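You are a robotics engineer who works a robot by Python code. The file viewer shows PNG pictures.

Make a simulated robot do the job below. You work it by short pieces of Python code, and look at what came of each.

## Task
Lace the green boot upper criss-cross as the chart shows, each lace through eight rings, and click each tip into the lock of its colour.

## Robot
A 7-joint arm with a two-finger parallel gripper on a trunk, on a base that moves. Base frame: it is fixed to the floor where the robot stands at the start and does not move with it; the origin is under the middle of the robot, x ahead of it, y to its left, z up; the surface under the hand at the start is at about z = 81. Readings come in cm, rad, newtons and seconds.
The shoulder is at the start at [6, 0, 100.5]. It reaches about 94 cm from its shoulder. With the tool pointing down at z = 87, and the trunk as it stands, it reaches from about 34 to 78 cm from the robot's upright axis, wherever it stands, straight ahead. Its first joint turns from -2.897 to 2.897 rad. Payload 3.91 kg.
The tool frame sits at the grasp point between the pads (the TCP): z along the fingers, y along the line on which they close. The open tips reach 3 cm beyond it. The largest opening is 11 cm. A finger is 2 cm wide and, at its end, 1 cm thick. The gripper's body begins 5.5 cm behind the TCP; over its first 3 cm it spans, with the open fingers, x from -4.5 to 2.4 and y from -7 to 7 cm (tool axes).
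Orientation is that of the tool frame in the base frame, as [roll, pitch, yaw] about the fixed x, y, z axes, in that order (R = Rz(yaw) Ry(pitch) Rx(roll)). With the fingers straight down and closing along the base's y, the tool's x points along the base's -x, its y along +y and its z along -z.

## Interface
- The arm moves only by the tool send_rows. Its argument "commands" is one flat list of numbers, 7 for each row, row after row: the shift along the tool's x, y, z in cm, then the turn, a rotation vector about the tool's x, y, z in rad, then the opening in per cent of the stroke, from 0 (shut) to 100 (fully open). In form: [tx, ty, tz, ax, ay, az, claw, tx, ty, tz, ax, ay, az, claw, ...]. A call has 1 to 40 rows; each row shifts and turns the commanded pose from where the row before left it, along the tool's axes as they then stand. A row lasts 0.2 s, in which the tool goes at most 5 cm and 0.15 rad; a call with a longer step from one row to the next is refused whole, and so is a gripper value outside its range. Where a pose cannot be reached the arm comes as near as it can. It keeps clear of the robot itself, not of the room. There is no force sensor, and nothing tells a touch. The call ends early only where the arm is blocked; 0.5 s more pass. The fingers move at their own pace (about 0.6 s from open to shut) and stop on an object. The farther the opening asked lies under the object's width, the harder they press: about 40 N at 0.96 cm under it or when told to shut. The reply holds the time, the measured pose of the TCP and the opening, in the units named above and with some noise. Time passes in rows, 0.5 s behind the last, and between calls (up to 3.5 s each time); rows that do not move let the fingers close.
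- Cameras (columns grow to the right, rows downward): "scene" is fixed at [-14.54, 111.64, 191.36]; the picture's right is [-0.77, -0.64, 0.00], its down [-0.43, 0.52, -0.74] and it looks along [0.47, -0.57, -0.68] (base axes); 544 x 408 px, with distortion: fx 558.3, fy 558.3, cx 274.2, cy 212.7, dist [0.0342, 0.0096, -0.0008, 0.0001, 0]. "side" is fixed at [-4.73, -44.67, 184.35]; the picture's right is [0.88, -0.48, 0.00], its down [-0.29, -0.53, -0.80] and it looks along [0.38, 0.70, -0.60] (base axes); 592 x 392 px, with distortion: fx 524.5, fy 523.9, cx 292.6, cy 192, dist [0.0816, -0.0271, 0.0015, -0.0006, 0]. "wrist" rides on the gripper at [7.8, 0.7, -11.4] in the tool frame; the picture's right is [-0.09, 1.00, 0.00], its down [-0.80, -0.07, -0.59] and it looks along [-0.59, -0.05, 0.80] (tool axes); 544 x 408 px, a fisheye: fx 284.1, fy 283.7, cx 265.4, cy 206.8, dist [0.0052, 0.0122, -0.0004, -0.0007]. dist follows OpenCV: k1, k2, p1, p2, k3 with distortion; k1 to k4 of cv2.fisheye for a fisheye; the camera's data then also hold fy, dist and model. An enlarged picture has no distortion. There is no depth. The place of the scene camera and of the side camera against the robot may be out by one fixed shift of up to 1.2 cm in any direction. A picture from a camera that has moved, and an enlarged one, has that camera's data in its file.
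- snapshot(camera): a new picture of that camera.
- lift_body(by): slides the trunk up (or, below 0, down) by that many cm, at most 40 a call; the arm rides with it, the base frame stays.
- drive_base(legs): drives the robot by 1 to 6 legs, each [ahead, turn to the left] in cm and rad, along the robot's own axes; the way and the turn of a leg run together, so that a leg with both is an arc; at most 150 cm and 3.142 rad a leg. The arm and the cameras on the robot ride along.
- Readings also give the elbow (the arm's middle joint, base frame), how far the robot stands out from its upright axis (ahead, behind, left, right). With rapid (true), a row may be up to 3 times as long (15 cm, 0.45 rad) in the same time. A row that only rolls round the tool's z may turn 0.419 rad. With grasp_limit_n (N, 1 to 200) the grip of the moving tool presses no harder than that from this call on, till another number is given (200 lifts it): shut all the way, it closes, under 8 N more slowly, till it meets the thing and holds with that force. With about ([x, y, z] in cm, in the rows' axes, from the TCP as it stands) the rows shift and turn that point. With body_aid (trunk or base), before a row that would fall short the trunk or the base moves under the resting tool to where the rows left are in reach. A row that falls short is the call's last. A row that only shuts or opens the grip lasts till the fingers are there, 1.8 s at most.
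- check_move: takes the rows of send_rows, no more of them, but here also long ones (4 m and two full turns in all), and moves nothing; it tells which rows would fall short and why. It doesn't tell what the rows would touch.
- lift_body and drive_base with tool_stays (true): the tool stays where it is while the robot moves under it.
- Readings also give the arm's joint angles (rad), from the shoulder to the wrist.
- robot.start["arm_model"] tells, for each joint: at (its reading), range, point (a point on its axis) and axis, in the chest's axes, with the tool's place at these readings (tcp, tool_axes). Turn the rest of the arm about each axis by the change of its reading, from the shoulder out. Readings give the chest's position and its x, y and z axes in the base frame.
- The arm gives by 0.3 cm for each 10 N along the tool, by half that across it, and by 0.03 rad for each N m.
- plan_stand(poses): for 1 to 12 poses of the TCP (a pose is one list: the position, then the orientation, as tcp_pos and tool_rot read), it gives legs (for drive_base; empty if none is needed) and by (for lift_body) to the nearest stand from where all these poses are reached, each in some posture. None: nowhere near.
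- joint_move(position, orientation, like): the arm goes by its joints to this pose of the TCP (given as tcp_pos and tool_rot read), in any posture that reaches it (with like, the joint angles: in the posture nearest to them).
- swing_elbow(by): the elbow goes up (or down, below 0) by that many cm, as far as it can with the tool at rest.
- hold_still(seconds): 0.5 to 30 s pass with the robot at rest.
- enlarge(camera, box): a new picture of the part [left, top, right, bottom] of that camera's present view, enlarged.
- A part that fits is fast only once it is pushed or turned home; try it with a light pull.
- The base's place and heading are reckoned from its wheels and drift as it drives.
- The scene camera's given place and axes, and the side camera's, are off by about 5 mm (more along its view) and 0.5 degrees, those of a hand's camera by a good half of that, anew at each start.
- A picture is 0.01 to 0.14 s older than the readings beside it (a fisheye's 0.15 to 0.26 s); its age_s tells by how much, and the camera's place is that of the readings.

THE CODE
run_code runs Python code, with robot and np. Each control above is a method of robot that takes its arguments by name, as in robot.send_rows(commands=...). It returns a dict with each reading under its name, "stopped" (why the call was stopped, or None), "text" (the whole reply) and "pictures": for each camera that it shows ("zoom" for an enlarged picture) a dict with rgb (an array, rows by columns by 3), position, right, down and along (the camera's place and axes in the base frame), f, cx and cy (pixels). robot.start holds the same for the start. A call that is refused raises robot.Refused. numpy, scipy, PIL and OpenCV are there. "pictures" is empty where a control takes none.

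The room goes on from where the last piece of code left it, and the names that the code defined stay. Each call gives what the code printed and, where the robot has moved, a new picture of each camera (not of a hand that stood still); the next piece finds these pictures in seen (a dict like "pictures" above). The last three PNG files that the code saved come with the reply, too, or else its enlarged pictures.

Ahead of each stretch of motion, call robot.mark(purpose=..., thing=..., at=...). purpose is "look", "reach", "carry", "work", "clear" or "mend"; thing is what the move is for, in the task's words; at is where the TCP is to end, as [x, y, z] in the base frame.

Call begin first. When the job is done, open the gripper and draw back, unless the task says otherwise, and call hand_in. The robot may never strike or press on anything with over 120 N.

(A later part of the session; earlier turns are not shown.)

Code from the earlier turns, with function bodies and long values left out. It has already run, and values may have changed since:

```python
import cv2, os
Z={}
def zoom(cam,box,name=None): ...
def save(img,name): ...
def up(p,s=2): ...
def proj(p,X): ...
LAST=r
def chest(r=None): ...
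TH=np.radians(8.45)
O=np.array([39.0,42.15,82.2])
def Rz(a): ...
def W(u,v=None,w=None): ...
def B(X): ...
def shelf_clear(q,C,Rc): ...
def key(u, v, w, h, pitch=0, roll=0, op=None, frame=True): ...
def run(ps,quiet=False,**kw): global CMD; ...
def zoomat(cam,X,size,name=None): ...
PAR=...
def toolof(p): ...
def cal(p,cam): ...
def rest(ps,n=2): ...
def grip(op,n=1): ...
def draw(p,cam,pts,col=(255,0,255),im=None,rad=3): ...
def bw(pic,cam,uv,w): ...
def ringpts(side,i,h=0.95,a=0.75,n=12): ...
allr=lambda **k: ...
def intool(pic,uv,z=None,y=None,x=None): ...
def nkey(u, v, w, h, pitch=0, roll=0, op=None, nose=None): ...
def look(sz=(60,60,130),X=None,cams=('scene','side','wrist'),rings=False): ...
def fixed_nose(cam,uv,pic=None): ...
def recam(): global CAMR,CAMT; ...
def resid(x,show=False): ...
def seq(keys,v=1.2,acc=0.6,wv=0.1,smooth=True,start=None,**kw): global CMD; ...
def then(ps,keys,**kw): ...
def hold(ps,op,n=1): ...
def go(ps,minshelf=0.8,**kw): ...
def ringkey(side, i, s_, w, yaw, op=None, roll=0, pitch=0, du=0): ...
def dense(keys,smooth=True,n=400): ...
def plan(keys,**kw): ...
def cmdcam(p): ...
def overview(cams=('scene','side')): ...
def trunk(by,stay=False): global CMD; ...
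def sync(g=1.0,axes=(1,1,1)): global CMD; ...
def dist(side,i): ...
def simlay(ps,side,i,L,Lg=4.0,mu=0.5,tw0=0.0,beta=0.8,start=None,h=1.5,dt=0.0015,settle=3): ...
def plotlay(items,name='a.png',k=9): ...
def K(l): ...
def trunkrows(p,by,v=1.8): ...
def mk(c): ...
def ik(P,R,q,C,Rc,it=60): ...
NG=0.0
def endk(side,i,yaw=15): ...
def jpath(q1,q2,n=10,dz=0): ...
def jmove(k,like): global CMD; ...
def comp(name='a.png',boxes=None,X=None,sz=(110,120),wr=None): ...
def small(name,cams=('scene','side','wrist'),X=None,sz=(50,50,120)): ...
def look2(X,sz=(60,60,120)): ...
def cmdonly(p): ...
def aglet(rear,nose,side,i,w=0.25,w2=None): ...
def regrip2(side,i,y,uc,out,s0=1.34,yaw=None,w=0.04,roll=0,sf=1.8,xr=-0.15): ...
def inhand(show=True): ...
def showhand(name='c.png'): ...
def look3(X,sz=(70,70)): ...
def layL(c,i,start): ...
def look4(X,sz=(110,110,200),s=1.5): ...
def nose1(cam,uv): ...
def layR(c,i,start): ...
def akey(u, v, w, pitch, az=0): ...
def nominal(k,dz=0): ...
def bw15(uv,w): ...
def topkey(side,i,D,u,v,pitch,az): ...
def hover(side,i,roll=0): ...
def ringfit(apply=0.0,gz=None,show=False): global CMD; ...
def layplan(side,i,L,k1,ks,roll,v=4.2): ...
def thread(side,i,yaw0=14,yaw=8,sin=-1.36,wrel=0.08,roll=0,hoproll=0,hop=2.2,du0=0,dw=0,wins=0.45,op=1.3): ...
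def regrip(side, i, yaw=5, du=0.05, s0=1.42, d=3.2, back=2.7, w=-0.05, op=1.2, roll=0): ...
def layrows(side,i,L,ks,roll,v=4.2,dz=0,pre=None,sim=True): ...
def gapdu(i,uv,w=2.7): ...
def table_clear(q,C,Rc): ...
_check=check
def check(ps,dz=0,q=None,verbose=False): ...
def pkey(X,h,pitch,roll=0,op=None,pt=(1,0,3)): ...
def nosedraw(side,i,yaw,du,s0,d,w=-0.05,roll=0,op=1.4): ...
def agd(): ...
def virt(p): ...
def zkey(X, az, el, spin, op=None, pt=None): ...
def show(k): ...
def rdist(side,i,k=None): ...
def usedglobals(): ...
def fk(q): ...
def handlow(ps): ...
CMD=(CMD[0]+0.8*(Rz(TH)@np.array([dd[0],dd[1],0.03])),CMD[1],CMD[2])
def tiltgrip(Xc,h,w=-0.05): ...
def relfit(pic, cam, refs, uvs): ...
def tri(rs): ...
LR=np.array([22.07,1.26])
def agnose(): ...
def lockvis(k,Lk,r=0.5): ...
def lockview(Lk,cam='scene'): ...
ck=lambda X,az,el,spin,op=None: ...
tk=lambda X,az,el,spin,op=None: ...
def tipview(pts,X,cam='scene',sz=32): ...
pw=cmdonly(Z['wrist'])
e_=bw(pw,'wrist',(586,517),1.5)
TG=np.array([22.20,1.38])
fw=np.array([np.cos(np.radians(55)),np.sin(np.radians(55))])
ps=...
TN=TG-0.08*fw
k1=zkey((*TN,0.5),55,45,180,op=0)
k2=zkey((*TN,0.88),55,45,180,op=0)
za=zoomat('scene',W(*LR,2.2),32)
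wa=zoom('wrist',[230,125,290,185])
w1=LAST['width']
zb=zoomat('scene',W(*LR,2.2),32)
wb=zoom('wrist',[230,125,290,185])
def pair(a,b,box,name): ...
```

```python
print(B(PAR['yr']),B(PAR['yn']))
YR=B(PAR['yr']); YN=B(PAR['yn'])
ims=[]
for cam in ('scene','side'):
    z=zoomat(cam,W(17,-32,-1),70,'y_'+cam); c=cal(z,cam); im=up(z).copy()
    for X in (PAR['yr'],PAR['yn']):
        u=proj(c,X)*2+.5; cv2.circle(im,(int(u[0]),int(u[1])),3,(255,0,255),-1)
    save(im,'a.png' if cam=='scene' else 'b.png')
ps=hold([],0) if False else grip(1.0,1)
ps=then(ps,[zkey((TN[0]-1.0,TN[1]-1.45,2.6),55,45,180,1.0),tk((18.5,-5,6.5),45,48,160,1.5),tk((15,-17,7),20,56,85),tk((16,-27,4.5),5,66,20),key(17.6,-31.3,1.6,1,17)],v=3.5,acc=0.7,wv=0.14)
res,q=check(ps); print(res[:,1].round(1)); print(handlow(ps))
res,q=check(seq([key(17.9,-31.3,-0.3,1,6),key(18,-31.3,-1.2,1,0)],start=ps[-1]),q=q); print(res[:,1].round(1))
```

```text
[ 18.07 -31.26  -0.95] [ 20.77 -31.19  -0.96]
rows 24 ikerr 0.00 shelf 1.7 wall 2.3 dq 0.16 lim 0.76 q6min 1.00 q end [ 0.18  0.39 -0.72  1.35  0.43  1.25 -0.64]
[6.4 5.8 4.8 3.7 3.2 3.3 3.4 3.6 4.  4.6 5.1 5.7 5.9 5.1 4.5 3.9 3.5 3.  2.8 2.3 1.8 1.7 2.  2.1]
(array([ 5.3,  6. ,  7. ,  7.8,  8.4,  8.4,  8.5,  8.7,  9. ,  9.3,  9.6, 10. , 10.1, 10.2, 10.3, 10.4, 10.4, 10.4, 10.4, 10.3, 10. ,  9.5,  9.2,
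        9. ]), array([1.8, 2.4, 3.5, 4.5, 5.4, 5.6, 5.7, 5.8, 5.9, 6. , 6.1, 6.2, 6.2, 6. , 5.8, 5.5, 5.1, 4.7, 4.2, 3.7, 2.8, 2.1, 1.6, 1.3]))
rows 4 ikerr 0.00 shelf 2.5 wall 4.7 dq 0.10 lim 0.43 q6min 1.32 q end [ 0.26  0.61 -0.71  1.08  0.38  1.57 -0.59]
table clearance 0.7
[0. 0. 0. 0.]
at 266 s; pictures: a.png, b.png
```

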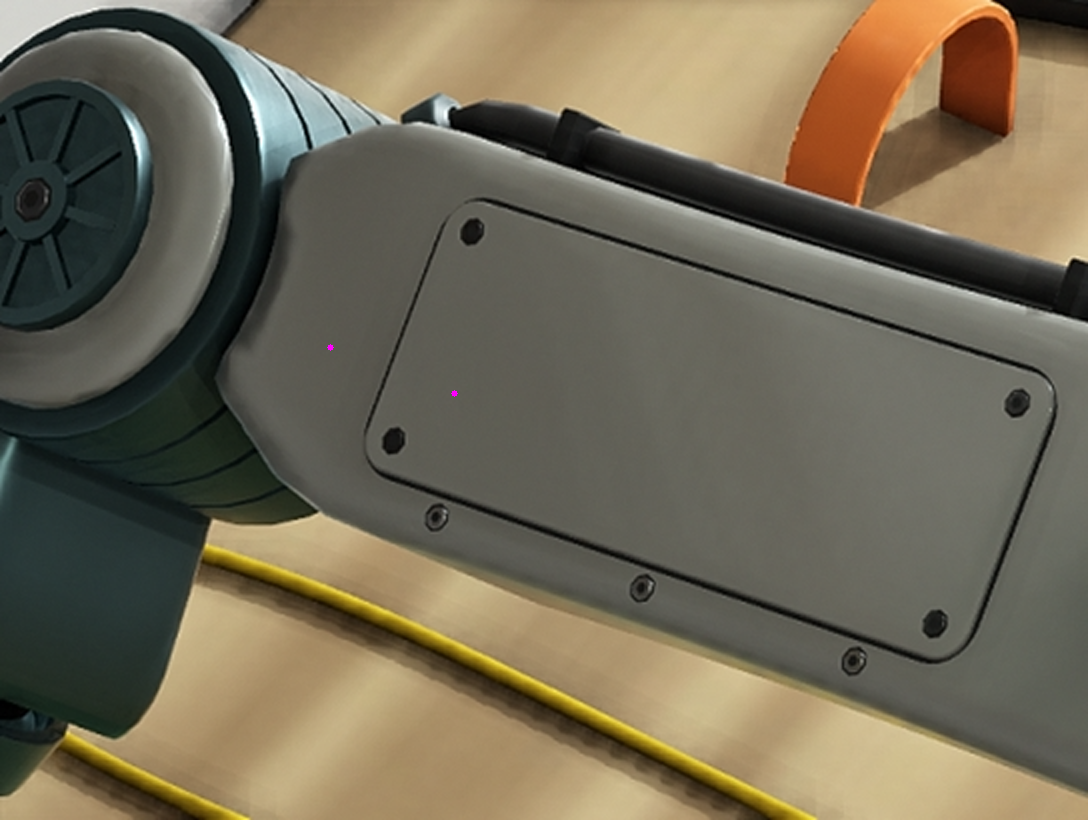

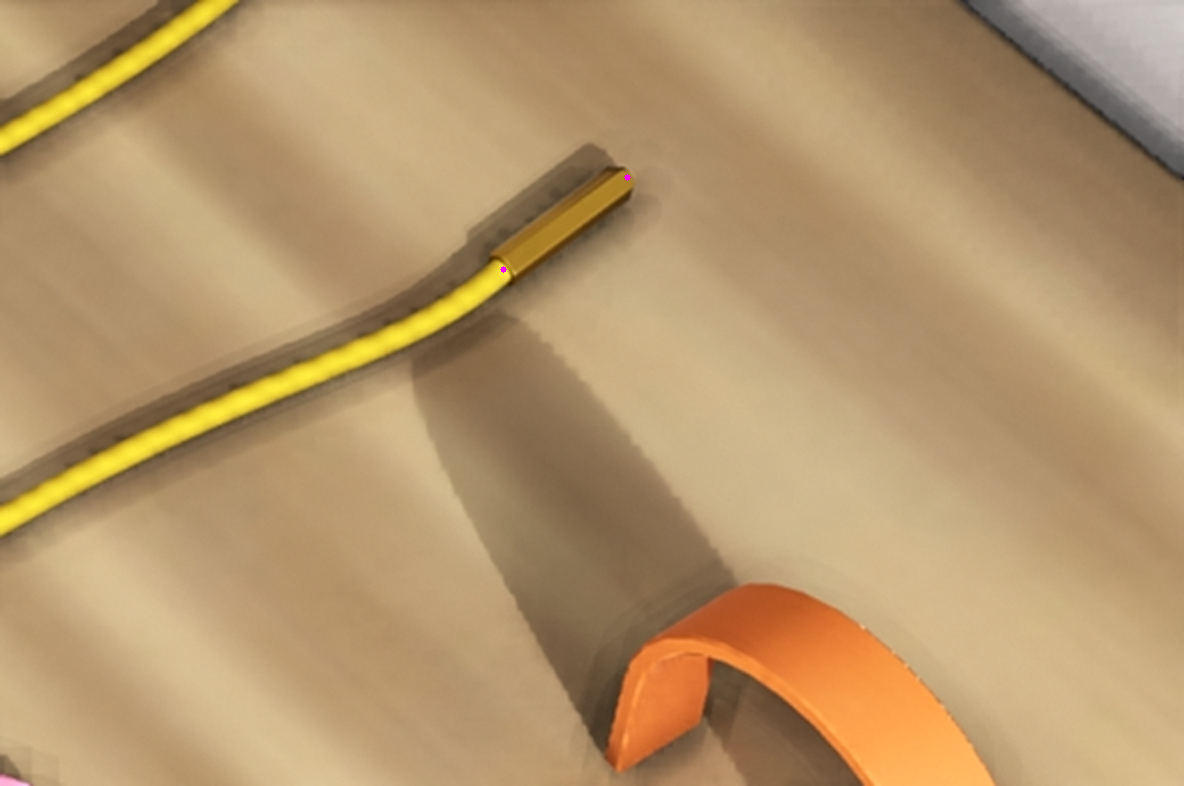

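```python
print(NG)
C,Rc=chest(); kg=key(18,-31.27,-1.2,1,0); kh=key(17.6,-31.27,1.0,1,14)
for dz in (0,2,4):
    for k in (kg,kh):
        qn=nominal(k,dz); print(dz,qn,np.round(shelf_clear(qn,C+[0,0,dz],Rc),1),round(table_clear(qn,C+[0,0,dz],Rc),1))
pre=then(grip(1.0,1),[zkey((TN[0]-1.0,TN[1]-1.45,2.6),55,45,180,1.0),tk((18.5,-4,6),50,46,175,1.5)],v=2.0,acc=0.7)
res,qa=check(pre); pj,cl=jpath(qa,nominal(kh)); print(cl,[B(p+3*r[:,2]).round(1).tolist() for p,r,o in pj[::3]],handlow(pj)[0].min())
for dz in (2,3,4):
    res,q=check(ps,dz=dz); res,q=check(seq([key(17.9,-31.3,-0.3,1,6),kg],start=ps[-1]),q=q,dz=dz)
```

```text
0.0
0 [ 0.64  0.53  0.    1.08  0.    1.53 -0.36] [3.4 4.9] 2.6
0 [ 0.68  0.36  0.    1.31  0.1   1.25 -0.42] [2.6 7.5] 6.2
2 [ 0.64  0.53  0.    1.14  0.    1.47 -0.36] [3.  4.9] 3.7
2 [ 0.68  0.36  0.    1.37  0.1   1.19 -0.42] [2.6 7.5] 7.0
4 [ 0.64  0.53  0.    1.2   0.    1.41 -0.36] [2.6 4.9] 4.8
4 [ 0.68  0.36  0.    1.42  0.1   1.14 -0.43] [2.6 7.5] 7.7
rows 7 ikerr 0.00 shelf 3.8 wall 2.3 dq 0.04 lim 0.88 q6min 1.10 q end [-0.22  0.19 -0.73  1.62  0.9   1.1   1.7 ]
2.616161680291519 [[18.6, -4.6, 5.7], [19.2, -12.1, 3.0], [18.7, -24.4, 1.1], [17.6, -31.3, 1.0]] 6.0
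rows 24 ikerr 0.00 shelf 1.8 wall 2.3 dq 0.16 lim 0.81 q6min 0.94 q end [ 0.18  0.39 -0.71  1.41  0.44  1.2  -0.66]
rows 4 ikerr 0.00 shelf 2.5 wall 4.7 dq 0.10 lim 0.49 q6min 1.27 q end [ 0.24  0.61 -0.71  1.14  0.38  1.52 -0.6 ]
table clearance 2.1
rows 24 ikerr 0.00 shelf 1.8 wall 2.3 dq 0.16 lim 0.83 q6min 0.92 q end [ 0.18  0.4  -0.71  1.43  0.44  1.17 -0.66]
rows 4 ikerr 0.00 shelf 2.5 wall 4.7 dq 0.10 lim 0.52 q6min 1.24 q end [ 0.24  0.61 -0.7   1.17  0.38  1.49 -0.6 ]
table clearance 2.6
rows 24 ikerr 0.00 shelf 1.8 wall 2.3 dq 0.15 lim 0.80 q6min 0.89 q end [ 0.18  0.4  -0.7   1.46  0.44  1.14 -0.67]
rows 4 ikerr 0.00 shelf 2.5 wall 4.7 dq 0.10 lim 0.55 q6min 1.22 q end [ 0.24  0.61 -0.7   1.2   0.38  1.46 -0.6 ]
table clearance 3.2
at 266 s; pictures: none, as the robot has not moved
```

```python
ps=grip(1.0,1)
ps=then(ps,[zkey((TN[0]-1.0,TN[1]-1.45,2.3),55,45,180,1.0),tk((18.5,-5,5.8),45,47,160,1.6),tk((15.5,-17,6),20,55,85),tk((16.2,-27,3.3),5,65,20),key(17.6,-31.27,0.9,1,15)],v=3.5,acc=0.7,wv=0.14)
print(handlow(ps))
robot.mark(purpose='clear',thing='red lace tip: let go',at=[float(x) for x in ps[4][0]])
robot.mark(purpose='reach',thing='yellow lace tip',at=[float(x) for x in key(18,-31.27,-1.2,1,0)[0]])
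go(rest(ps,2),minshelf=1.8,grasp_limit_n=15)
look3(W(21,2,1.5),(50,50))
zw=zoomat('wrist',W(18.5,-31.3,-1),130,'wrist'); save(up(zw),'c.png')
print(proj(cal(cmdonly(zw),'wrist'),np.array([PAR['yr'],PAR['yn']]))*2+.5)
```

```text
(array([5.3, 5.9, 6.8, 7.3, 7.6, 7.5, 7.5, 7.7, 7.9, 8.1, 8.5, 8.9, 8.9, 9. , 9.1, 9.1, 9.1, 9.1, 9. , 9.1, 8.9, 8.7, 8.6, 8.5]), array([1.8, 2.4, 3.3, 4.1, 4.8, 4.8, 4.9, 4.9, 4.9, 5. , 5.1, 5.2, 5.1, 5. , 4.7, 4.3, 3.9, 3.4, 2.9, 2.4, 1.8, 1.2, 0.8, 0.6]))
rows 26 ikerr 0.00 shelf 2.3 wall 2.3 dq 0.16 lim 0.73 q6min 0.96 q end [ 0.19  0.41 -0.72  1.33  0.42  1.28 -0.64]
table clearance 4.8
t 271.1 stop None tipB [ 17.54 -31.43   0.67] err [-0.06 -0.17 -0.23] rd [-0.11  0.02 -0.19] rot err [-0.003, -0.001, 0.003] w 1.59 q [ 0.19  0.41 -0.72  1.34  0.43  1.27 -0.64] chest z 70.46 shelf [2.8 7.6]
[[505.3  498.19]
 [535.98 729.94]]
at 271 s; pictures: scene, wrist, side, a.png, c.png
```

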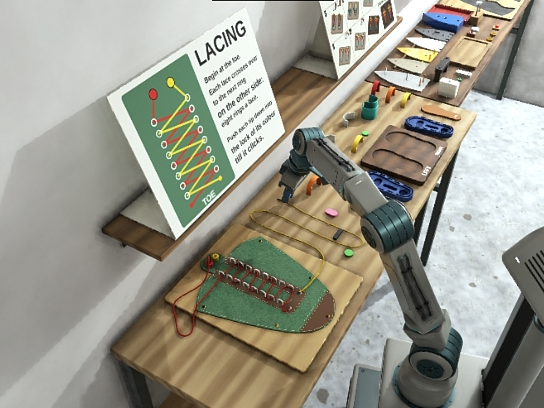

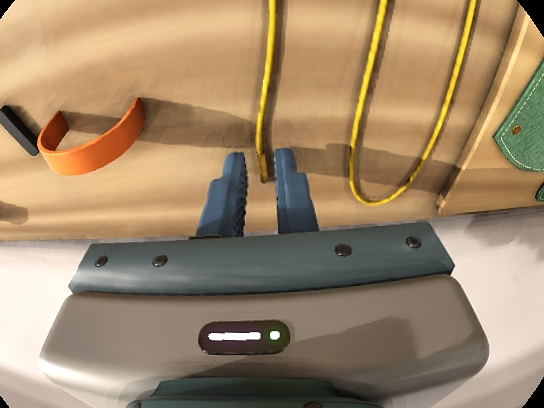

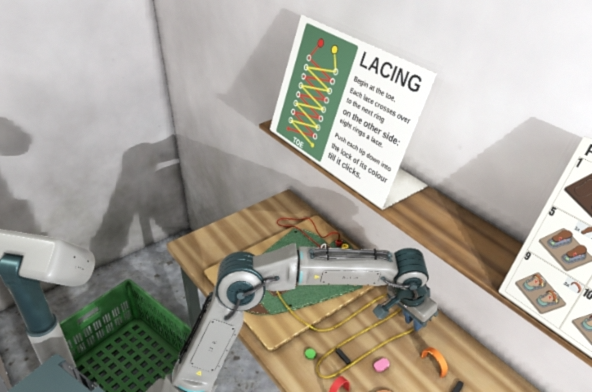

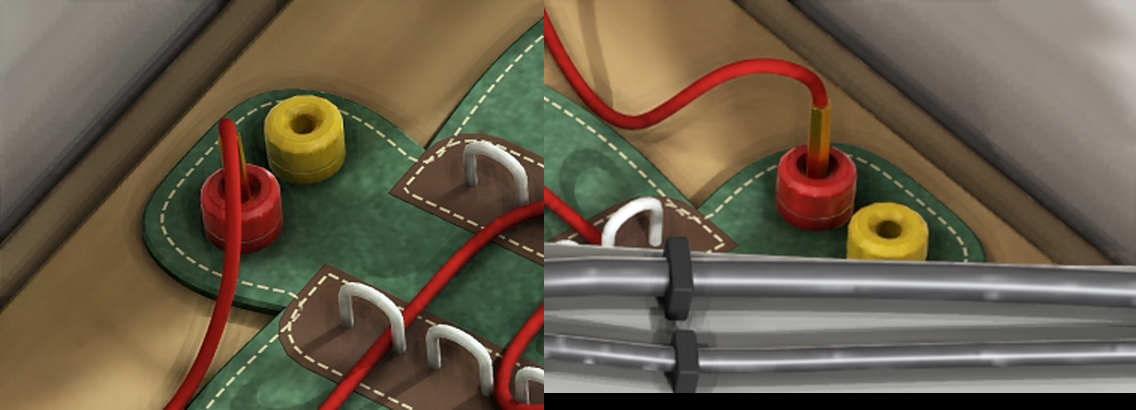

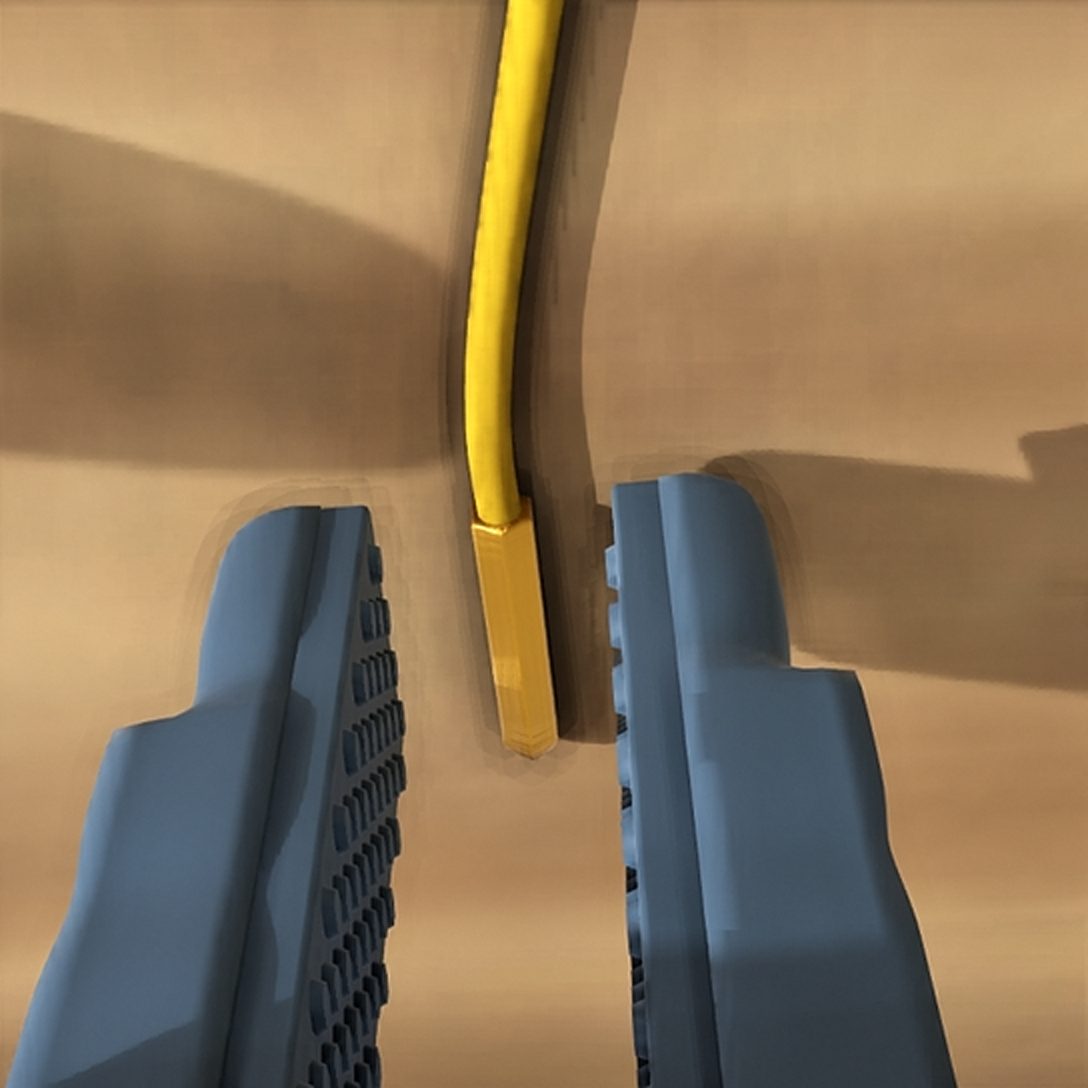

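```python
pw=cmdonly(Z['wrist']); ra=bw(pw,'wrist',(500,508),-0.77); no=bw(pw,'wrist',(530,745),-0.77); hy=np.degrees(np.arctan2(*(no-ra)[[1,0]])); print(ra,no,hy)
ug=ra[0]-0.15; vg=ra[1]
ps=seq([key(ug-0.1,vg,-0.35,hy,5),key(ug,vg,-1.1,hy,0)],v=0.9,acc=0.4); ps=hold(rest(ps,1),0,2)
res,q=_check(ps); assert res[:,1].min()>2
run(ps); showhand()
```

```text
[ 18.02 -31.3   -0.77] [ 20.76 -31.25  -0.77] 1.0206060152593979
rows 7 ikerr 0.00 shelf 2.9 wall 4.8 dq 0.09 lim 0.44 q6min 1.36 q end [ 0.26  0.61 -0.71  1.09  0.38  1.57 -0.59]
t 273.7 stop None tipB [ 17.77 -31.34  -1.29] err [-0.1  -0.04 -0.19] rd [-0.04 -0.14 -0.1 ] rot err [-0.001, 0.002, 0.004] w 0.44 q [ 0.26  0.6  -0.7   1.09  0.38  1.57 -0.58] chest z 70.46 shelf [3.6 4.8]
at 274 s; pictures: scene, wrist, side, c.png
```

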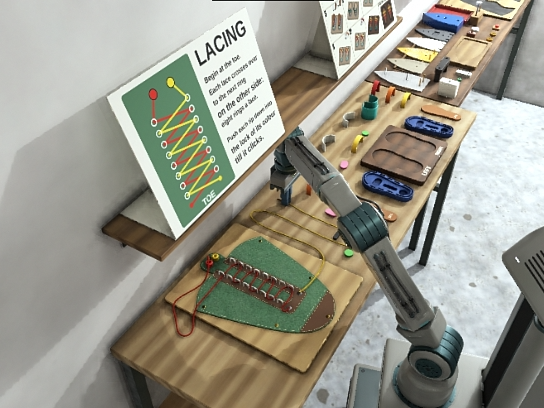

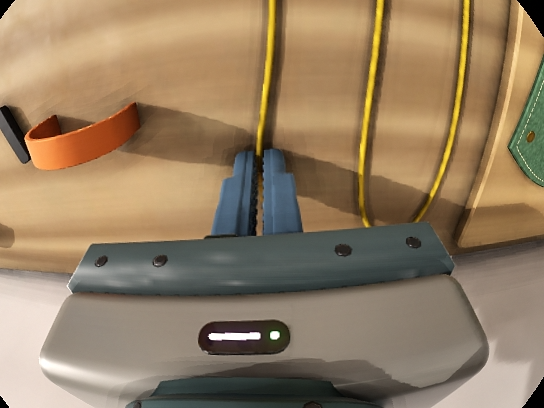

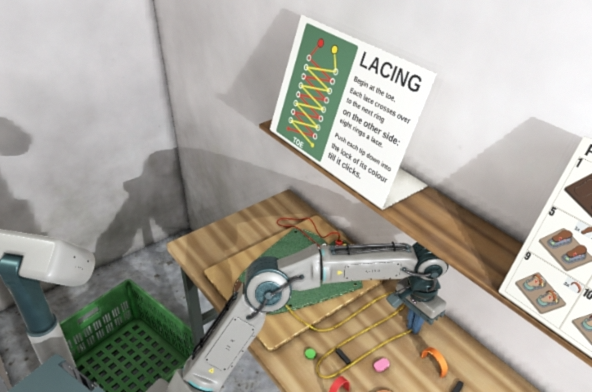

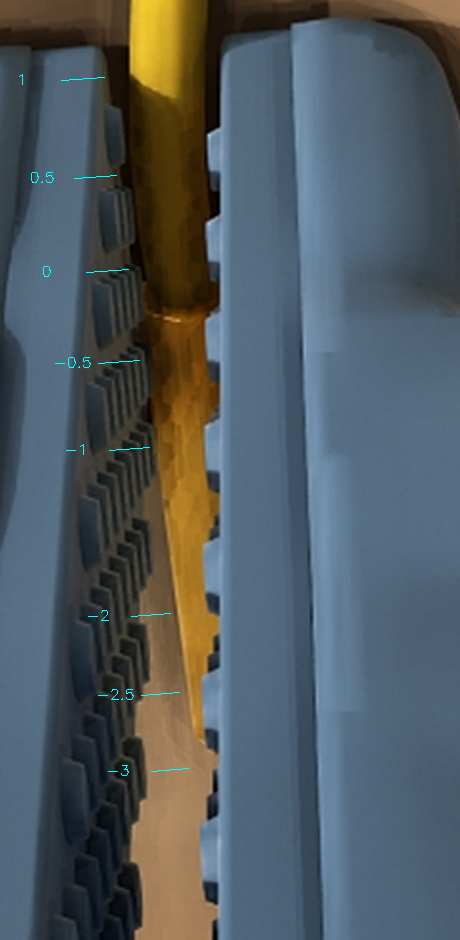

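```python
def topview(cam,u0,u1,v0,v1,w=-1.0,k=18,size=None):
    X=W((u0+u1)/2,(v0+v1)/2,w); z=zoomat(cam,X,size or 190); c=cal(z,cam)
    uu,vv=np.meshgrid(np.arange(u1,u0,-1/k),np.arange(v1,v0,-1/k),indexing='ij'); Pts=O+np.stack([uu.ravel(),vv.ravel(),np.full(uu.size,w)],1)@Rz(TH).T
    uv=proj(c,Pts).astype(np.float32).reshape(*uu.shape,2); im=cv2.remap(z['rgb'],uv[...,0],uv[...,1],cv2.INTER_CUBIC)
    for u in range(int(np.ceil(u0/5))*5,int(u1)+1,5): yy=int((u1-u)*k); im[min(yy,im.shape[0]-1),::4]=(0,255,255); cv2.putText(im,str(u),(2,yy+12),0,0.45,(0,255,255))
    for v in range(int(np.ceil(v0/5))*5,int(v1)+1,5): xx=int((v1-v)*k); im[::4,min(xx,im.shape[1]-1)]=(0,255,255); cv2.putText(im,str(v),(xx+2,12),0,0.45,(0,255,255))
    return im
save(topview('side',-15,28,-42,2,size=260),'a.png'); save(topview('scene',-15,28,-42,2,size=200),'b.png')
z=zoomat('side',W(-3,-27,-1),80); save(up(z),'c.png')
```

```text
at 274 s; pictures: a.png, b.png, c.png
```

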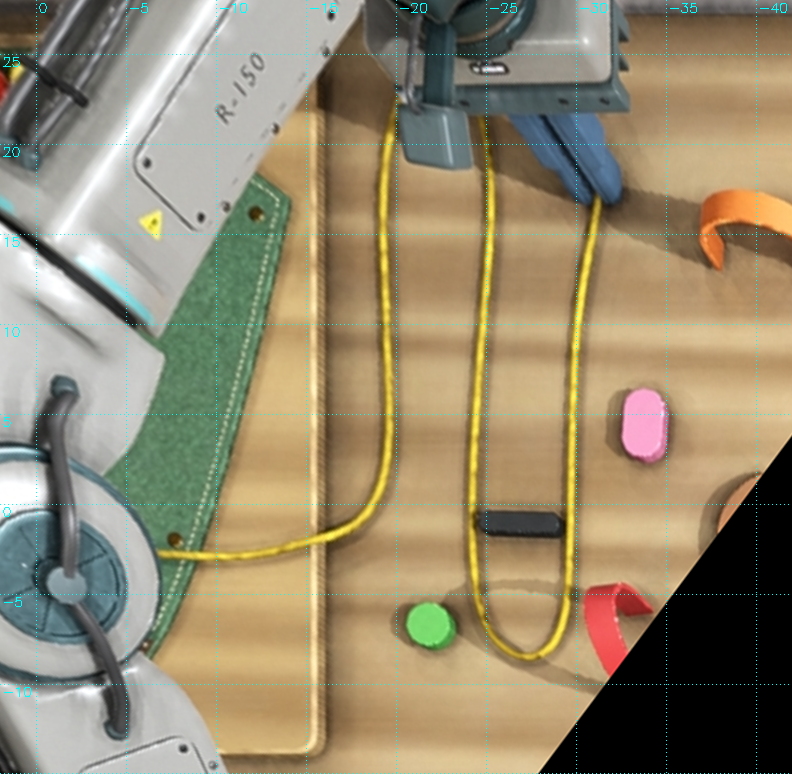

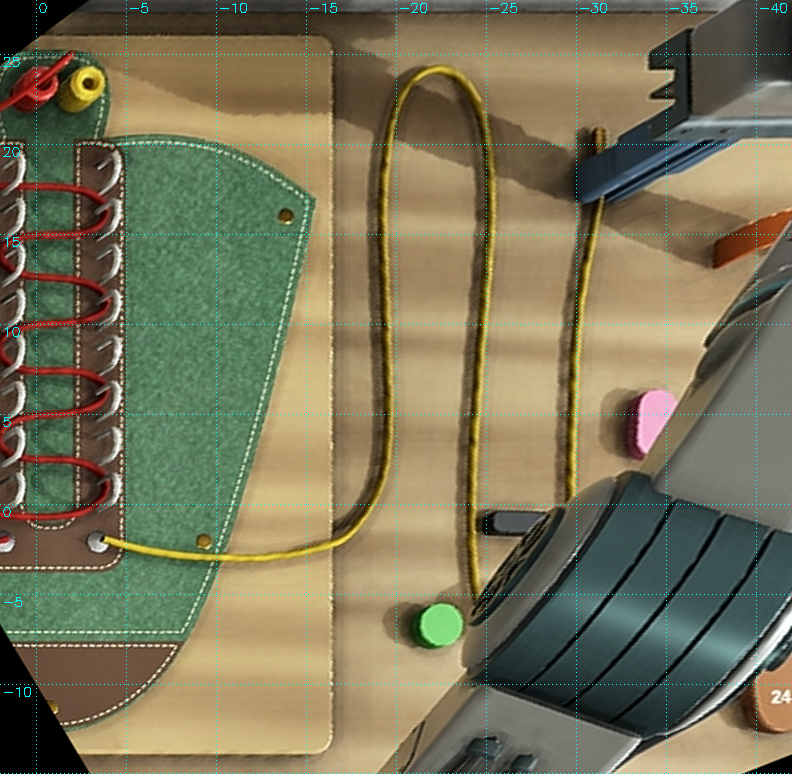

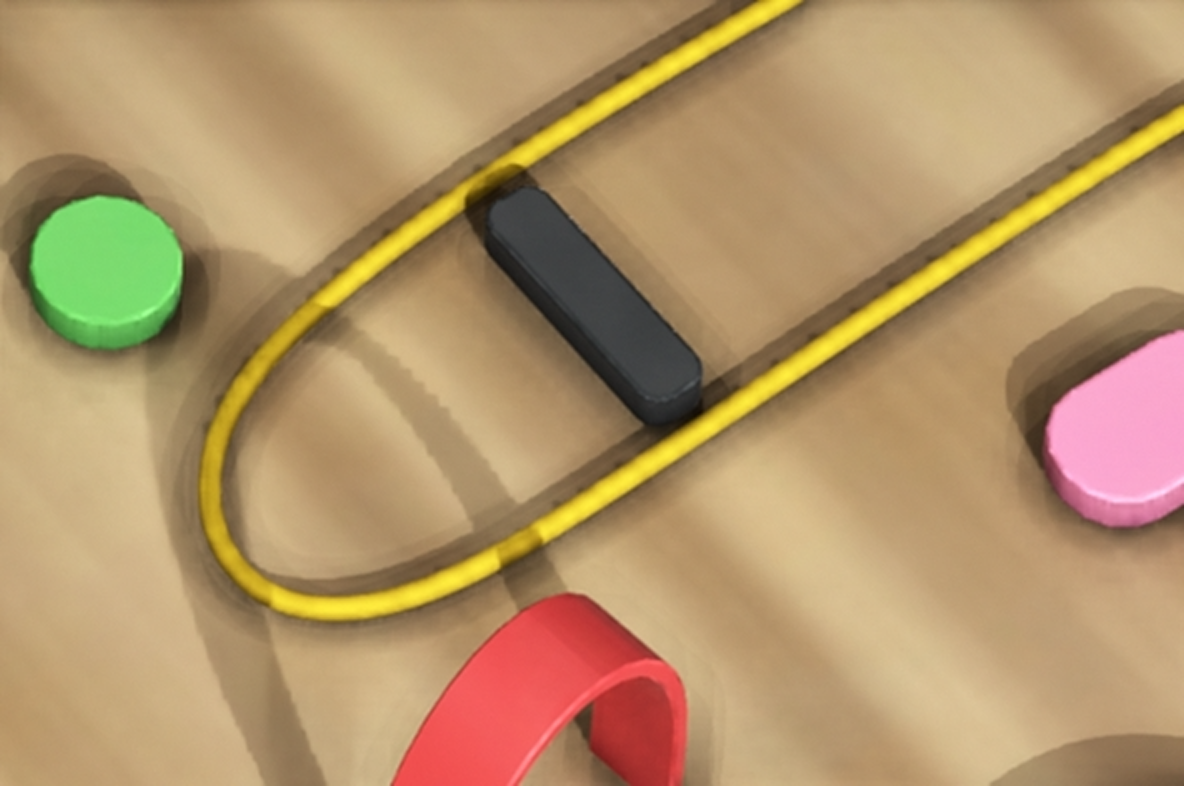

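```python
y0=np.array([(-2.5,-2.6,.6),(-2.8,-10,.2),(-2,-16,.2),(1,-19.2,.2),(10,-19.4,.2),(19,-19.4,.2),(23,-20.3,.2),(24.2,-22.3,.2),(23,-24.3,.2),(18,-25.2,.2),(8,-24.7,.2),(-2,-24.2,.2),(-6,-24.6,.2),(-8.5,-27.3,.2),(-6.5,-29.3,.2),(0,-29.6,.2),(10,-30,.2),(15,-30.8,.2)])
def upw(p,d): return (p[0]+[0,0,d],p[1],p[2])
def peelplan(k1,dz,k2,tag=''):
    p1=seq(k1,v=4.2,acc=0.7,v1=1.0); res,q=check_nt(p1); print(res[:,1].round(1).tolist())
    pt=[upw(p1[-1],dz*t) for t in np.linspace(0,1,14)]
    p2=seq(k2,v=4.2,acc=0.8,start=pt[-1]); res,q=check(p2,dz=dz,q=q); print(res[:,1].round(1).min())
    sim=simlay0([upw(p,max(0,min(1.2,(-B(p[0])[1]-16)))) for p in p1+pt+p2],-1,0,105,x0=y0,mu=1.0,Lg=3.6,start=upw(CMD,1.2))
    return p1,p2,sim
def check_nt(ps,**kw): return _check(ps,**kw)
k1=[key(16.8,-31.1,0.6,1,13),key(11,-30.5,6.5,0,30),akey(2,-29.8,15.5,45,-22),akey(-5.5,-28.5,23.5,55,-22),akey(-5,-24.3,30,58,-20)]
outs=[]
for k2 in ([akey(2,-19,47,55,-8),key(9,-14,33,10,50),key(10,-10,20,20,42),key(3,-12,10,45,25),key(-1.8,-8.5,4.5,72,5),hover(1,1)],
           [akey(3,-20,50,55,-8),key(9,-16,36,10,50),key(13,-12,22,20,45),key(6,-13.5,10,45,25),key(-1.6,-9,4.5,72,5),hover(1,1)],
           [akey(1,-21,52,55,-8),key(3,-14,38,10,50),key(-5,-12,22,20,42),key(-7,-13,12,45,25),key(-2.6,-8.5,4.5,72,5),hover(1,1)]):
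    p1,p2,sim=peelplan(k1,20.5,k2); outs.append(sim)
plotlay(outs,k=7)
```

```text
rows 20 ikerr 0.00 shelf 2.5 wall 5.3 dq 0.19 lim 0.46 q6min 0.87 q end [ 0.15 -0.56 -0.17  1.66 -0.44  1.07  0.35]
[3.3, 3.2, 3.5, 3.1, 2.5, 3.6, 6.7, 9.8, 10.1, 10.5, 11.1, 11.1, 11.1, 12.3, 15.1, 17.7, 19.1, 20.2, 21.0, 21.4]
rows 27 ikerr 0.00 shelf 2.9 wall 16.8 dq 0.17 lim 0.31 q6min 0.50 q end [-1.05  0.28 -1.18  2.19  0.34  0.87 -1.33]
2.9
rows 20 ikerr 0.00 shelf 2.5 wall 5.3 dq 0.19 lim 0.46 q6min 0.87 q end [ 0.15 -0.56 -0.17  1.66 -0.44  1.07  0.35]
[3.3, 3.2, 3.5, 3.1, 2.5, 3.6, 6.7, 9.8, 10.1, 10.5, 11.1, 11.1, 11.1, 12.3, 15.1, 17.7, 19.1, 20.2, 21.0, 21.4]
rows 28 ikerr 0.00 shelf 0.1 wall 14.0 dq 0.19 lim 0.32 q6min 0.51 q end [-1.04  0.28 -1.16  2.19  0.33  0.87 -1.32]
0.1
rows 20 ikerr 0.00 shelf 2.5 wall 5.3 dq 0.19 lim 0.46 q6min 0.87 q end [ 0.15 -0.56 -0.17  1.66 -0.44  1.07  0.35]
[3.3, 3.2, 3.5, 3.1, 2.5, 3.6, 6.7, 9.8, 10.1, 10.5, 11.1, 11.1, 11.1, 12.3, 15.1, 17.7, 19.1, 20.2, 21.0, 21.4]
rows 29 ikerr 0.00 shelf 9.6 wall 20.7 dq 0.51 lim 0.15 q6min 0.70 q end [-2.1  -0.28 -1.97  2.19 -0.34  0.87 -0.65]
9.6
at 274 s; pictures: a.png
```

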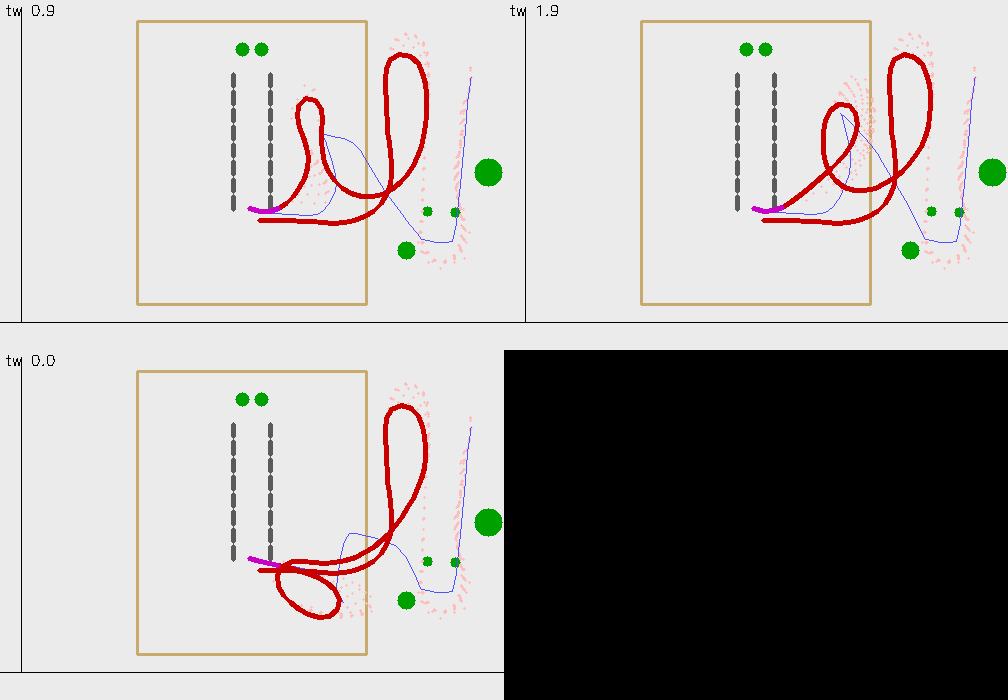

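```python
import time
def crossings(x):
    p=x[1:-1,:2]; n=0
    for i in range(len(p)-1):
        a,b=p[i],p[i+1]; c,d=p[i+2:-1],p[i+3:]
        if len(c)==0: break
        cr=lambda o,e,q_: (e[...,0]-o[...,0])*(q_[...,1]-o[...,1])-(e[...,1]-o[...,1])*(q_[...,0]-o[...,0])
        n+=int(((cr(a,b,c)*cr(a,b,d)<0)&(cr(c,d,a)*cr(c,d,b)<0)).sum())
    return n
def gapu(x,side):
    # u where the trailing lace crosses the opposite ring row
    y=x[::-1]; j=np.argmax(-side*y[:,1]>2.6); t=(2.6+side*y[j-1,1])/(-side*(y[j,1]-y[j-1,1])); return y[j-1]+t*(y[j]-y[j-1])
p1=seq(k1,v=4.2,acc=0.7,v1=1.0); res,qa=_check(p1); DZ=20.5
pt=[upw(p1[-1],DZ*t) for t in np.linspace(0,1,14)]
tab=lambda p: upw(p,max(0,min(1.2,(-B(p[0])[1]-16))))
pre={}
for nm,kt in (('A',akey(5,-18,72,80,-5)),('B',akey(0,-17,80,95,-5))):
    qt=nominal(kt,DZ); pj,cl=jpath(qa,qt,n=12,dz=DZ); print(nm,qt,cl,[B(p+3*r[:,2]).round(0).tolist() for p,r,o in pj[::2]])
    t0=time.time(); sim=simlay0([tab(p) for p in p1+pt+pj],-1,0,105,x0=y0,mu=1.0,Lg=3.6,start=upw(CMD,1.2)); print(time.time()-t0,sim[3]); pre[nm]=(kt,qt,pj,sim)
plotlay([pre['A'][3],pre['B'][3]],k=7)
```

```text
rows 20 ikerr 0.00 shelf 2.5 wall 5.3 dq 0.19 lim 0.46 q6min 0.87 q end [ 0.15 -0.56 -0.17  1.66 -0.44  1.07  0.35]
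A [ 0.39 -0.16  0.    0.91 -0.12  1.    0.08] 26.7091297856687 [[-5.0, -24.0, 51.0], [-3.0, -23.0, 54.0], [-1.0, -22.0, 59.0], [2.0, -20.0, 65.0], [4.0, -19.0, 69.0], [5.0, -18.0, 72.0]]
7.018938064575195 -0.9573388524727505
B [ 0.39 -0.22  0.    0.86 -0.1   0.84  0.06] 27.61561858852147 [[-5.0, -24.0, 51.0], [-3.0, -23.0, 55.0], [-2.0, -22.0, 62.0], [-0.0, -20.0, 70.0], [0.0, -18.0, 76.0], [0.0, -17.0, 79.0]]
7.309372901916504 -1.3598622104898708
at 274 s; pictures: a.png
```

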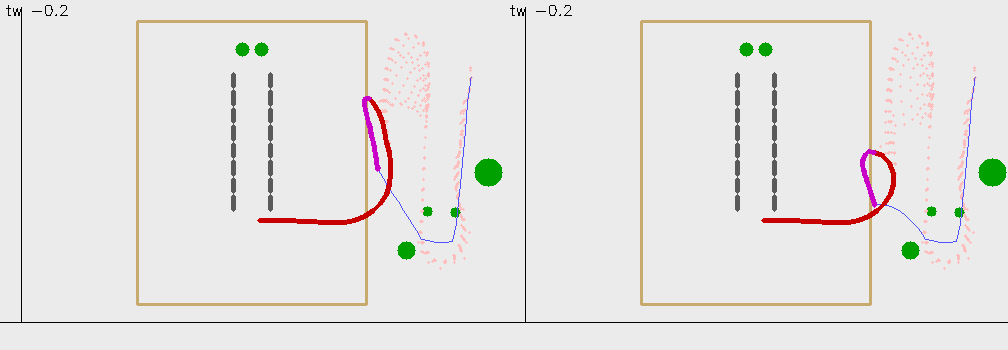

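```python
kt,qt,pj,simA=pre['A']
def trylay(ks,Lg=3.6,mu=1.0,v=4.2,quiet=True):
    p2=seq(ks+[hover(1,1)],v=v,acc=0.8,start=pj[-1]); res,q=check(p2,dz=DZ,q=qt)
    sim=simlay0(p2,-1,0,105,x0=simA[0][1:-2],mu=mu,Lg=Lg,start=pj[-1],tw0=simA[3],dt=0.002)
    print('   cross',crossings(sim[0]),'tw %.2f'%(sim[3]/6.283),'gap',gapu(sim[0],1),'vmin %.1f'%sim[0][:,1].min()); return p2,sim
cand=[[akey(5,-13,62,65,0),akey(-1,-12.5,48,55,0),akey(-1,-10,38,52,0),key(8,-8.5,26,10,48),key(10,-7.5,16,25,40),key(3,-8.5,8,50,22),key(-1.6,-8,4.3,72,5)],
      [akey(8,-16,62,65,0),akey(9,-15,48,55,0),akey(9,-12,36,52,0),key(6,-12,24,10,48),key(1,-14,14,25,40),key(-1.5,-14,7,50,22),key(-1.8,-8,4.3,72,5)],
      [akey(7,-20,62,65,0),akey(9,-19,48,55,0),akey(10,-15,34,52,0),key(14,-10,20,10,45),key(8,-8.5,11,25,35),key(1,-10,6.5,50,20),key(-1.6,-7,4.3,72,5)],
      [akey(4,-14,62,65,0),akey(-2,-13,50,55,0),akey(-3,-9,40,52,0),key(5,-8,29,10,48),key(13,-9,17,25,40),key(5,-11,8,50,22),key(-1.6,-8,4.3,72,5)]]
outs=[trylay(ks)[1] for ks in cand]; plotlay(outs,k=7)
```

```text
rows 32 ikerr 0.00 shelf 3.9 wall 15.8 dq 0.25 lim 0.31 q6min 0.45 q end [-0.4   0.14 -0.43  2.19  0.08  0.83 -1.07]
   cross 6 tw -0.06 gap [-0.91 -2.6   2.26] vmin -19.8
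rows 31 ikerr 0.00 shelf 8.8 wall 20.7 dq 0.19 lim 0.17 q6min 0.45 q end [-0.71  0.17 -0.77  2.19  0.16  0.84 -1.15]
   cross 5 tw -1.01 gap [-1.69 -2.6   2.24] vmin -21.3
rows 33 ikerr 0.00 shelf 1.4 wall 15.0 dq 0.28 lim 0.28 q6min 0.38 q end [-0.21  0.13 -0.22  2.19  0.04  0.83 -1.03]
   cross 4 tw -0.07 gap [-0.73 -2.6   2.2 ] vmin -25.5
rows 32 ikerr 0.00 shelf 1.7 wall 12.9 dq 0.29 lim 0.32 q6min 0.51 q end [-0.39  0.14 -0.41  2.19  0.07  0.83 -1.06]
   cross 5 tw 0.95 gap [-1.13 -2.6   2.27] vmin -19.8
at 274 s; pictures: a.png
```

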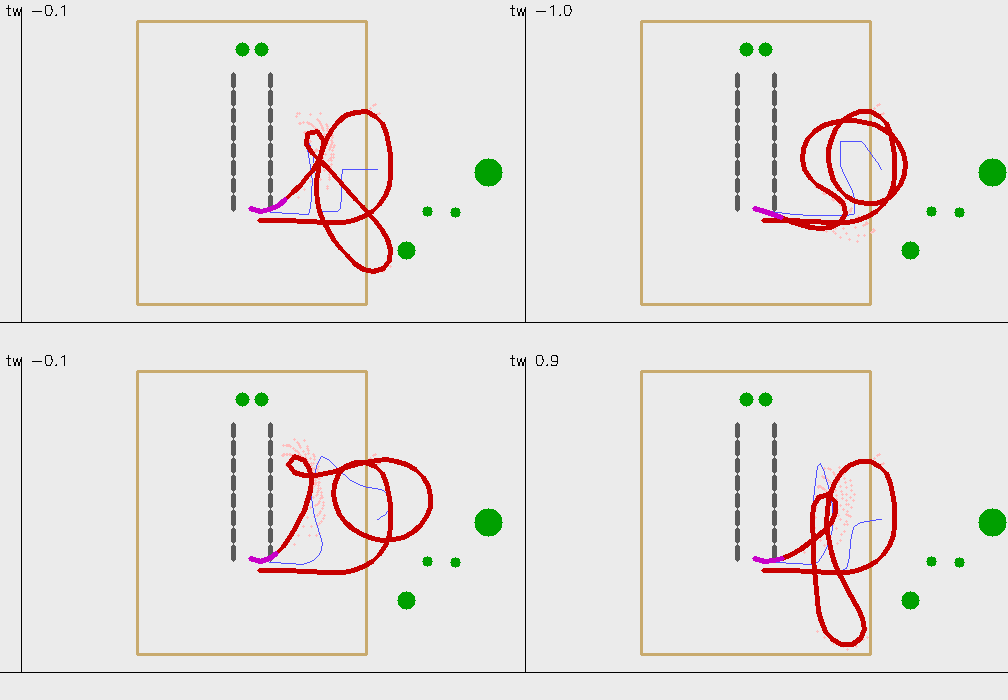

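```python
kp=[key(16.8,-31.1,0.6,1,13),key(11,-30.5,6.5,0,30),akey(2,-29.8,15.5,47,-20),akey(-5.5,-28.3,24,58,-17),akey(-5,-24.5,32,65,-14)]
def trypeel(ks,Lg=3.6,mu=1.0):
    ps=seq(kp+ks+[hover(1,1)],v=4.2,acc=0.7); res,q=_check(ps)
    sim=simlay0([tab(p) for p in ps],-1,0,105,x0=y0,mu=mu,Lg=Lg,start=upw(CMD,1.2),dt=0.002)
    bar=min(np.min(np.hypot(s[:,0]+1.2,np.maximum(np.abs(s[:,1]+27)-1.4,0))[s[:,2]<1.0]) for s in sim[1])
    print('   cross',crossings(sim[0]),'tw %.2f'%(sim[3]/6.283),'gap',gapu(sim[0],1),'bar %.1f'%bar); return ps,sim
cand=[[akey(1,-21,39,65,-8),akey(4,-15,33,55,0),key(2,-11,23,15,45),key(-2,-13.5,13,35,35),key(-2.8,-13.5,6,58,18),key(-2.2,-7.5,3.2,72,4)],
      [akey(1,-21.5,39,65,-8),akey(6,-20,31,55,-3),key(6,-17,21,15,45),key(0,-17,12,35,35),key(-2.6,-15,5.5,58,18),key(-2.2,-7.5,3.2,72,4)],
      [akey(0,-21,39,65,-8),akey(1,-15,34,55,0),key(-4,-11,25,15,45),key(-8,-12,15,35,35),key(-5.5,-13.5,7,55,18),key(-2.8,-7.5,3.4,70,4)],
      [akey(1,-21,39,65,-8),akey(5,-14,33,55,0),key(5,-9,24,15,45),key(0,-12,14,35,35),key(-3,-15,6,58,18),key(-2.5,-7.5,3.2,72,4)]]
rs=[trypeel(ks) for ks in cand]; plotlay([r[1] for r in rs],k=7)
```

```text
rows 45 ikerr 0.00 shelf 2.5 wall 5.3 dq 0.19 lim 0.46 q6min 0.84 q end [-0.74 -0.07 -0.69  1.77 -0.05  1.43 -0.94]
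   cross 4 tw 0.00 gap [-1.32 -2.6   2.31] bar 1.4
rows 47 ikerr 0.00 shelf 2.5 wall 5.3 dq 0.19 lim 0.46 q6min 0.84 q end [-0.65 -0.07 -0.61  1.77 -0.04  1.43 -0.95]
   cross 2 tw 1.97 gap [-1.27 -2.6   2.29] bar 1.4
rows 44 ikerr 0.00 shelf 2.5 wall 5.3 dq 0.19 lim 0.46 q6min 0.84 q end [-0.84 -0.08 -0.78  1.77 -0.06  1.43 -0.93]
   cross 4 tw 0.01 gap [-1.77 -2.6   2.26] bar 1.4
rows 45 ikerr 0.00 shelf 2.5 wall 5.3 dq 0.19 lim 0.46 q6min 0.84 q end [-0.63 -0.07 -0.59  1.77 -0.04  1.43 -0.95]
   cross 3 tw 0.99 gap [-2.4  -2.6   2.13] bar 1.4
at 274 s; pictures: a.png
```

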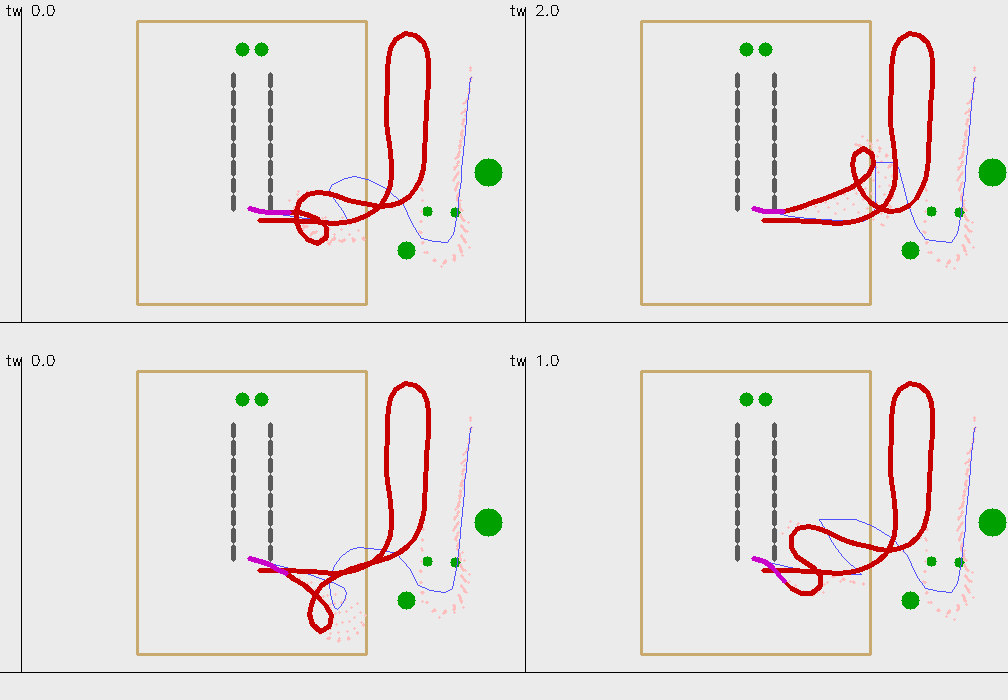

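```python
cA=[akey(1,-21,39,65,-8),akey(6,-15,33,55,0),key(6.5,-9.5,24,15,45),key(0.5,-11.5,14,35,35),key(-3,-14,6,58,18),key(-2.4,-7.5,3.2,72,4)]
cB=[akey(0,-21,38,65,-8),akey(-3,-17,32,58,0),key(-9,-14,23,10,48),key(-11,-9,14,25,38),key(-6.5,-8.5,7,50,20),key(-2.8,-5.5,3.4,68,4)]
rs=[trypeel(cA,Lg=3.2),trypeel(cA,Lg=4.0),trypeel(cB,Lg=3.2),trypeel(cB,Lg=4.0)]; plotlay([r[1] for r in rs],k=7)
```

```text
rows 45 ikerr 0.00 shelf 2.5 wall 5.3 dq 0.19 lim 0.46 q6min 0.84 q end [-0.57 -0.06 -0.54  1.77 -0.03  1.43 -0.95]
   cross 3 tw 0.98 gap [-2.03 -2.6   2.09] bar 1.3
rows 45 ikerr 0.00 shelf 2.5 wall 5.3 dq 0.19 lim 0.46 q6min 0.84 q end [-0.57 -0.06 -0.54  1.77 -0.03  1.43 -0.95]
   cross 2 tw 0.94 gap [-2.72 -2.6   2.27] bar 1.4
rows 44 ikerr 0.00 shelf 2.5 wall 5.3 dq 0.19 lim 0.46 q6min 0.84 q end [-0.88 -0.08 -0.82  1.77 -0.06  1.43 -0.92]
   cross 0 tw 1.06 gap [-2.54 -2.6   1.81] bar 1.3
rows 44 ikerr 0.00 shelf 2.5 wall 5.3 dq 0.19 lim 0.46 q6min 0.84 q end [-0.88 -0.08 -0.82  1.77 -0.06  1.43 -0.92]
   cross 1 tw 1.05 gap [-2.38 -2.6   2.1 ] bar 1.3
at 274 s; pictures: a.png
```

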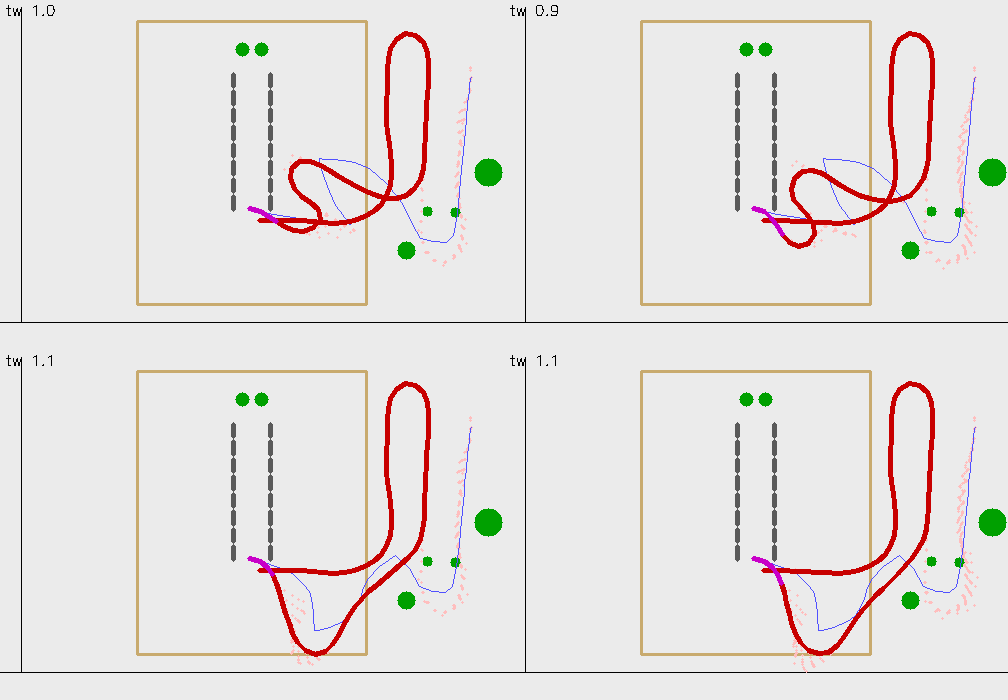

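```python
cC=[akey(0,-21.5,37,65,-8),akey(-3,-18,30,58,0),key(-8,-15.5,20.5,10,48),key(-8.8,-12.8,11.5,28,36),key(-5,-10,5.5,55,17),key(-2.6,-5.8,3.0,70,4)]
cD=[akey(-1,-21.5,35.5,65,-8),akey(-3,-17.5,28,58,0),key(-6.5,-15,19,10,48),key(-7,-13,10.5,28,36),key(-4.3,-10.3,5.2,55,17),key(-2.4,-5.8,3.0,70,4)]
rs=[trypeel(cC,Lg=3.3),trypeel(cC,Lg=3.9),trypeel(cD,Lg=3.3),trypeel(cD,Lg=3.9)]; plotlay([r[1] for r in rs],k=7)
```

```text
rows 45 ikerr 0.00 shelf 2.5 wall 5.3 dq 0.19 lim 0.46 q6min 0.84 q end [-1.   -0.09 -0.92  1.77 -0.08  1.43 -0.9 ]
   cross 2 tw 0.02 gap [-1.93 -2.6   2.19] bar 1.3
rows 45 ikerr 0.00 shelf 2.5 wall 5.3 dq 0.19 lim 0.46 q6min 0.84 q end [-1.   -0.09 -0.92  1.77 -0.08  1.43 -0.9 ]
   cross 2 tw 0.02 gap [-1.89 -2.6   2.32] bar 1.4
rows 44 ikerr 0.00 shelf 2.5 wall 5.3 dq 0.19 lim 0.46 q6min 0.84 q end [-1.02 -0.1  -0.94  1.77 -0.08  1.43 -0.9 ]
   cross 2 tw 0.02 gap [-1.85 -2.6   2.16] bar 1.3
rows 44 ikerr 0.00 shelf 2.5 wall 5.3 dq 0.19 lim 0.46 q6min 0.84 q end [-1.02 -0.1  -0.94  1.77 -0.08  1.43 -0.9 ]
   cross 2 tw 0.02 gap [-1.82 -2.6   2.3 ] bar 1.3
at 274 s; pictures: a.png
```

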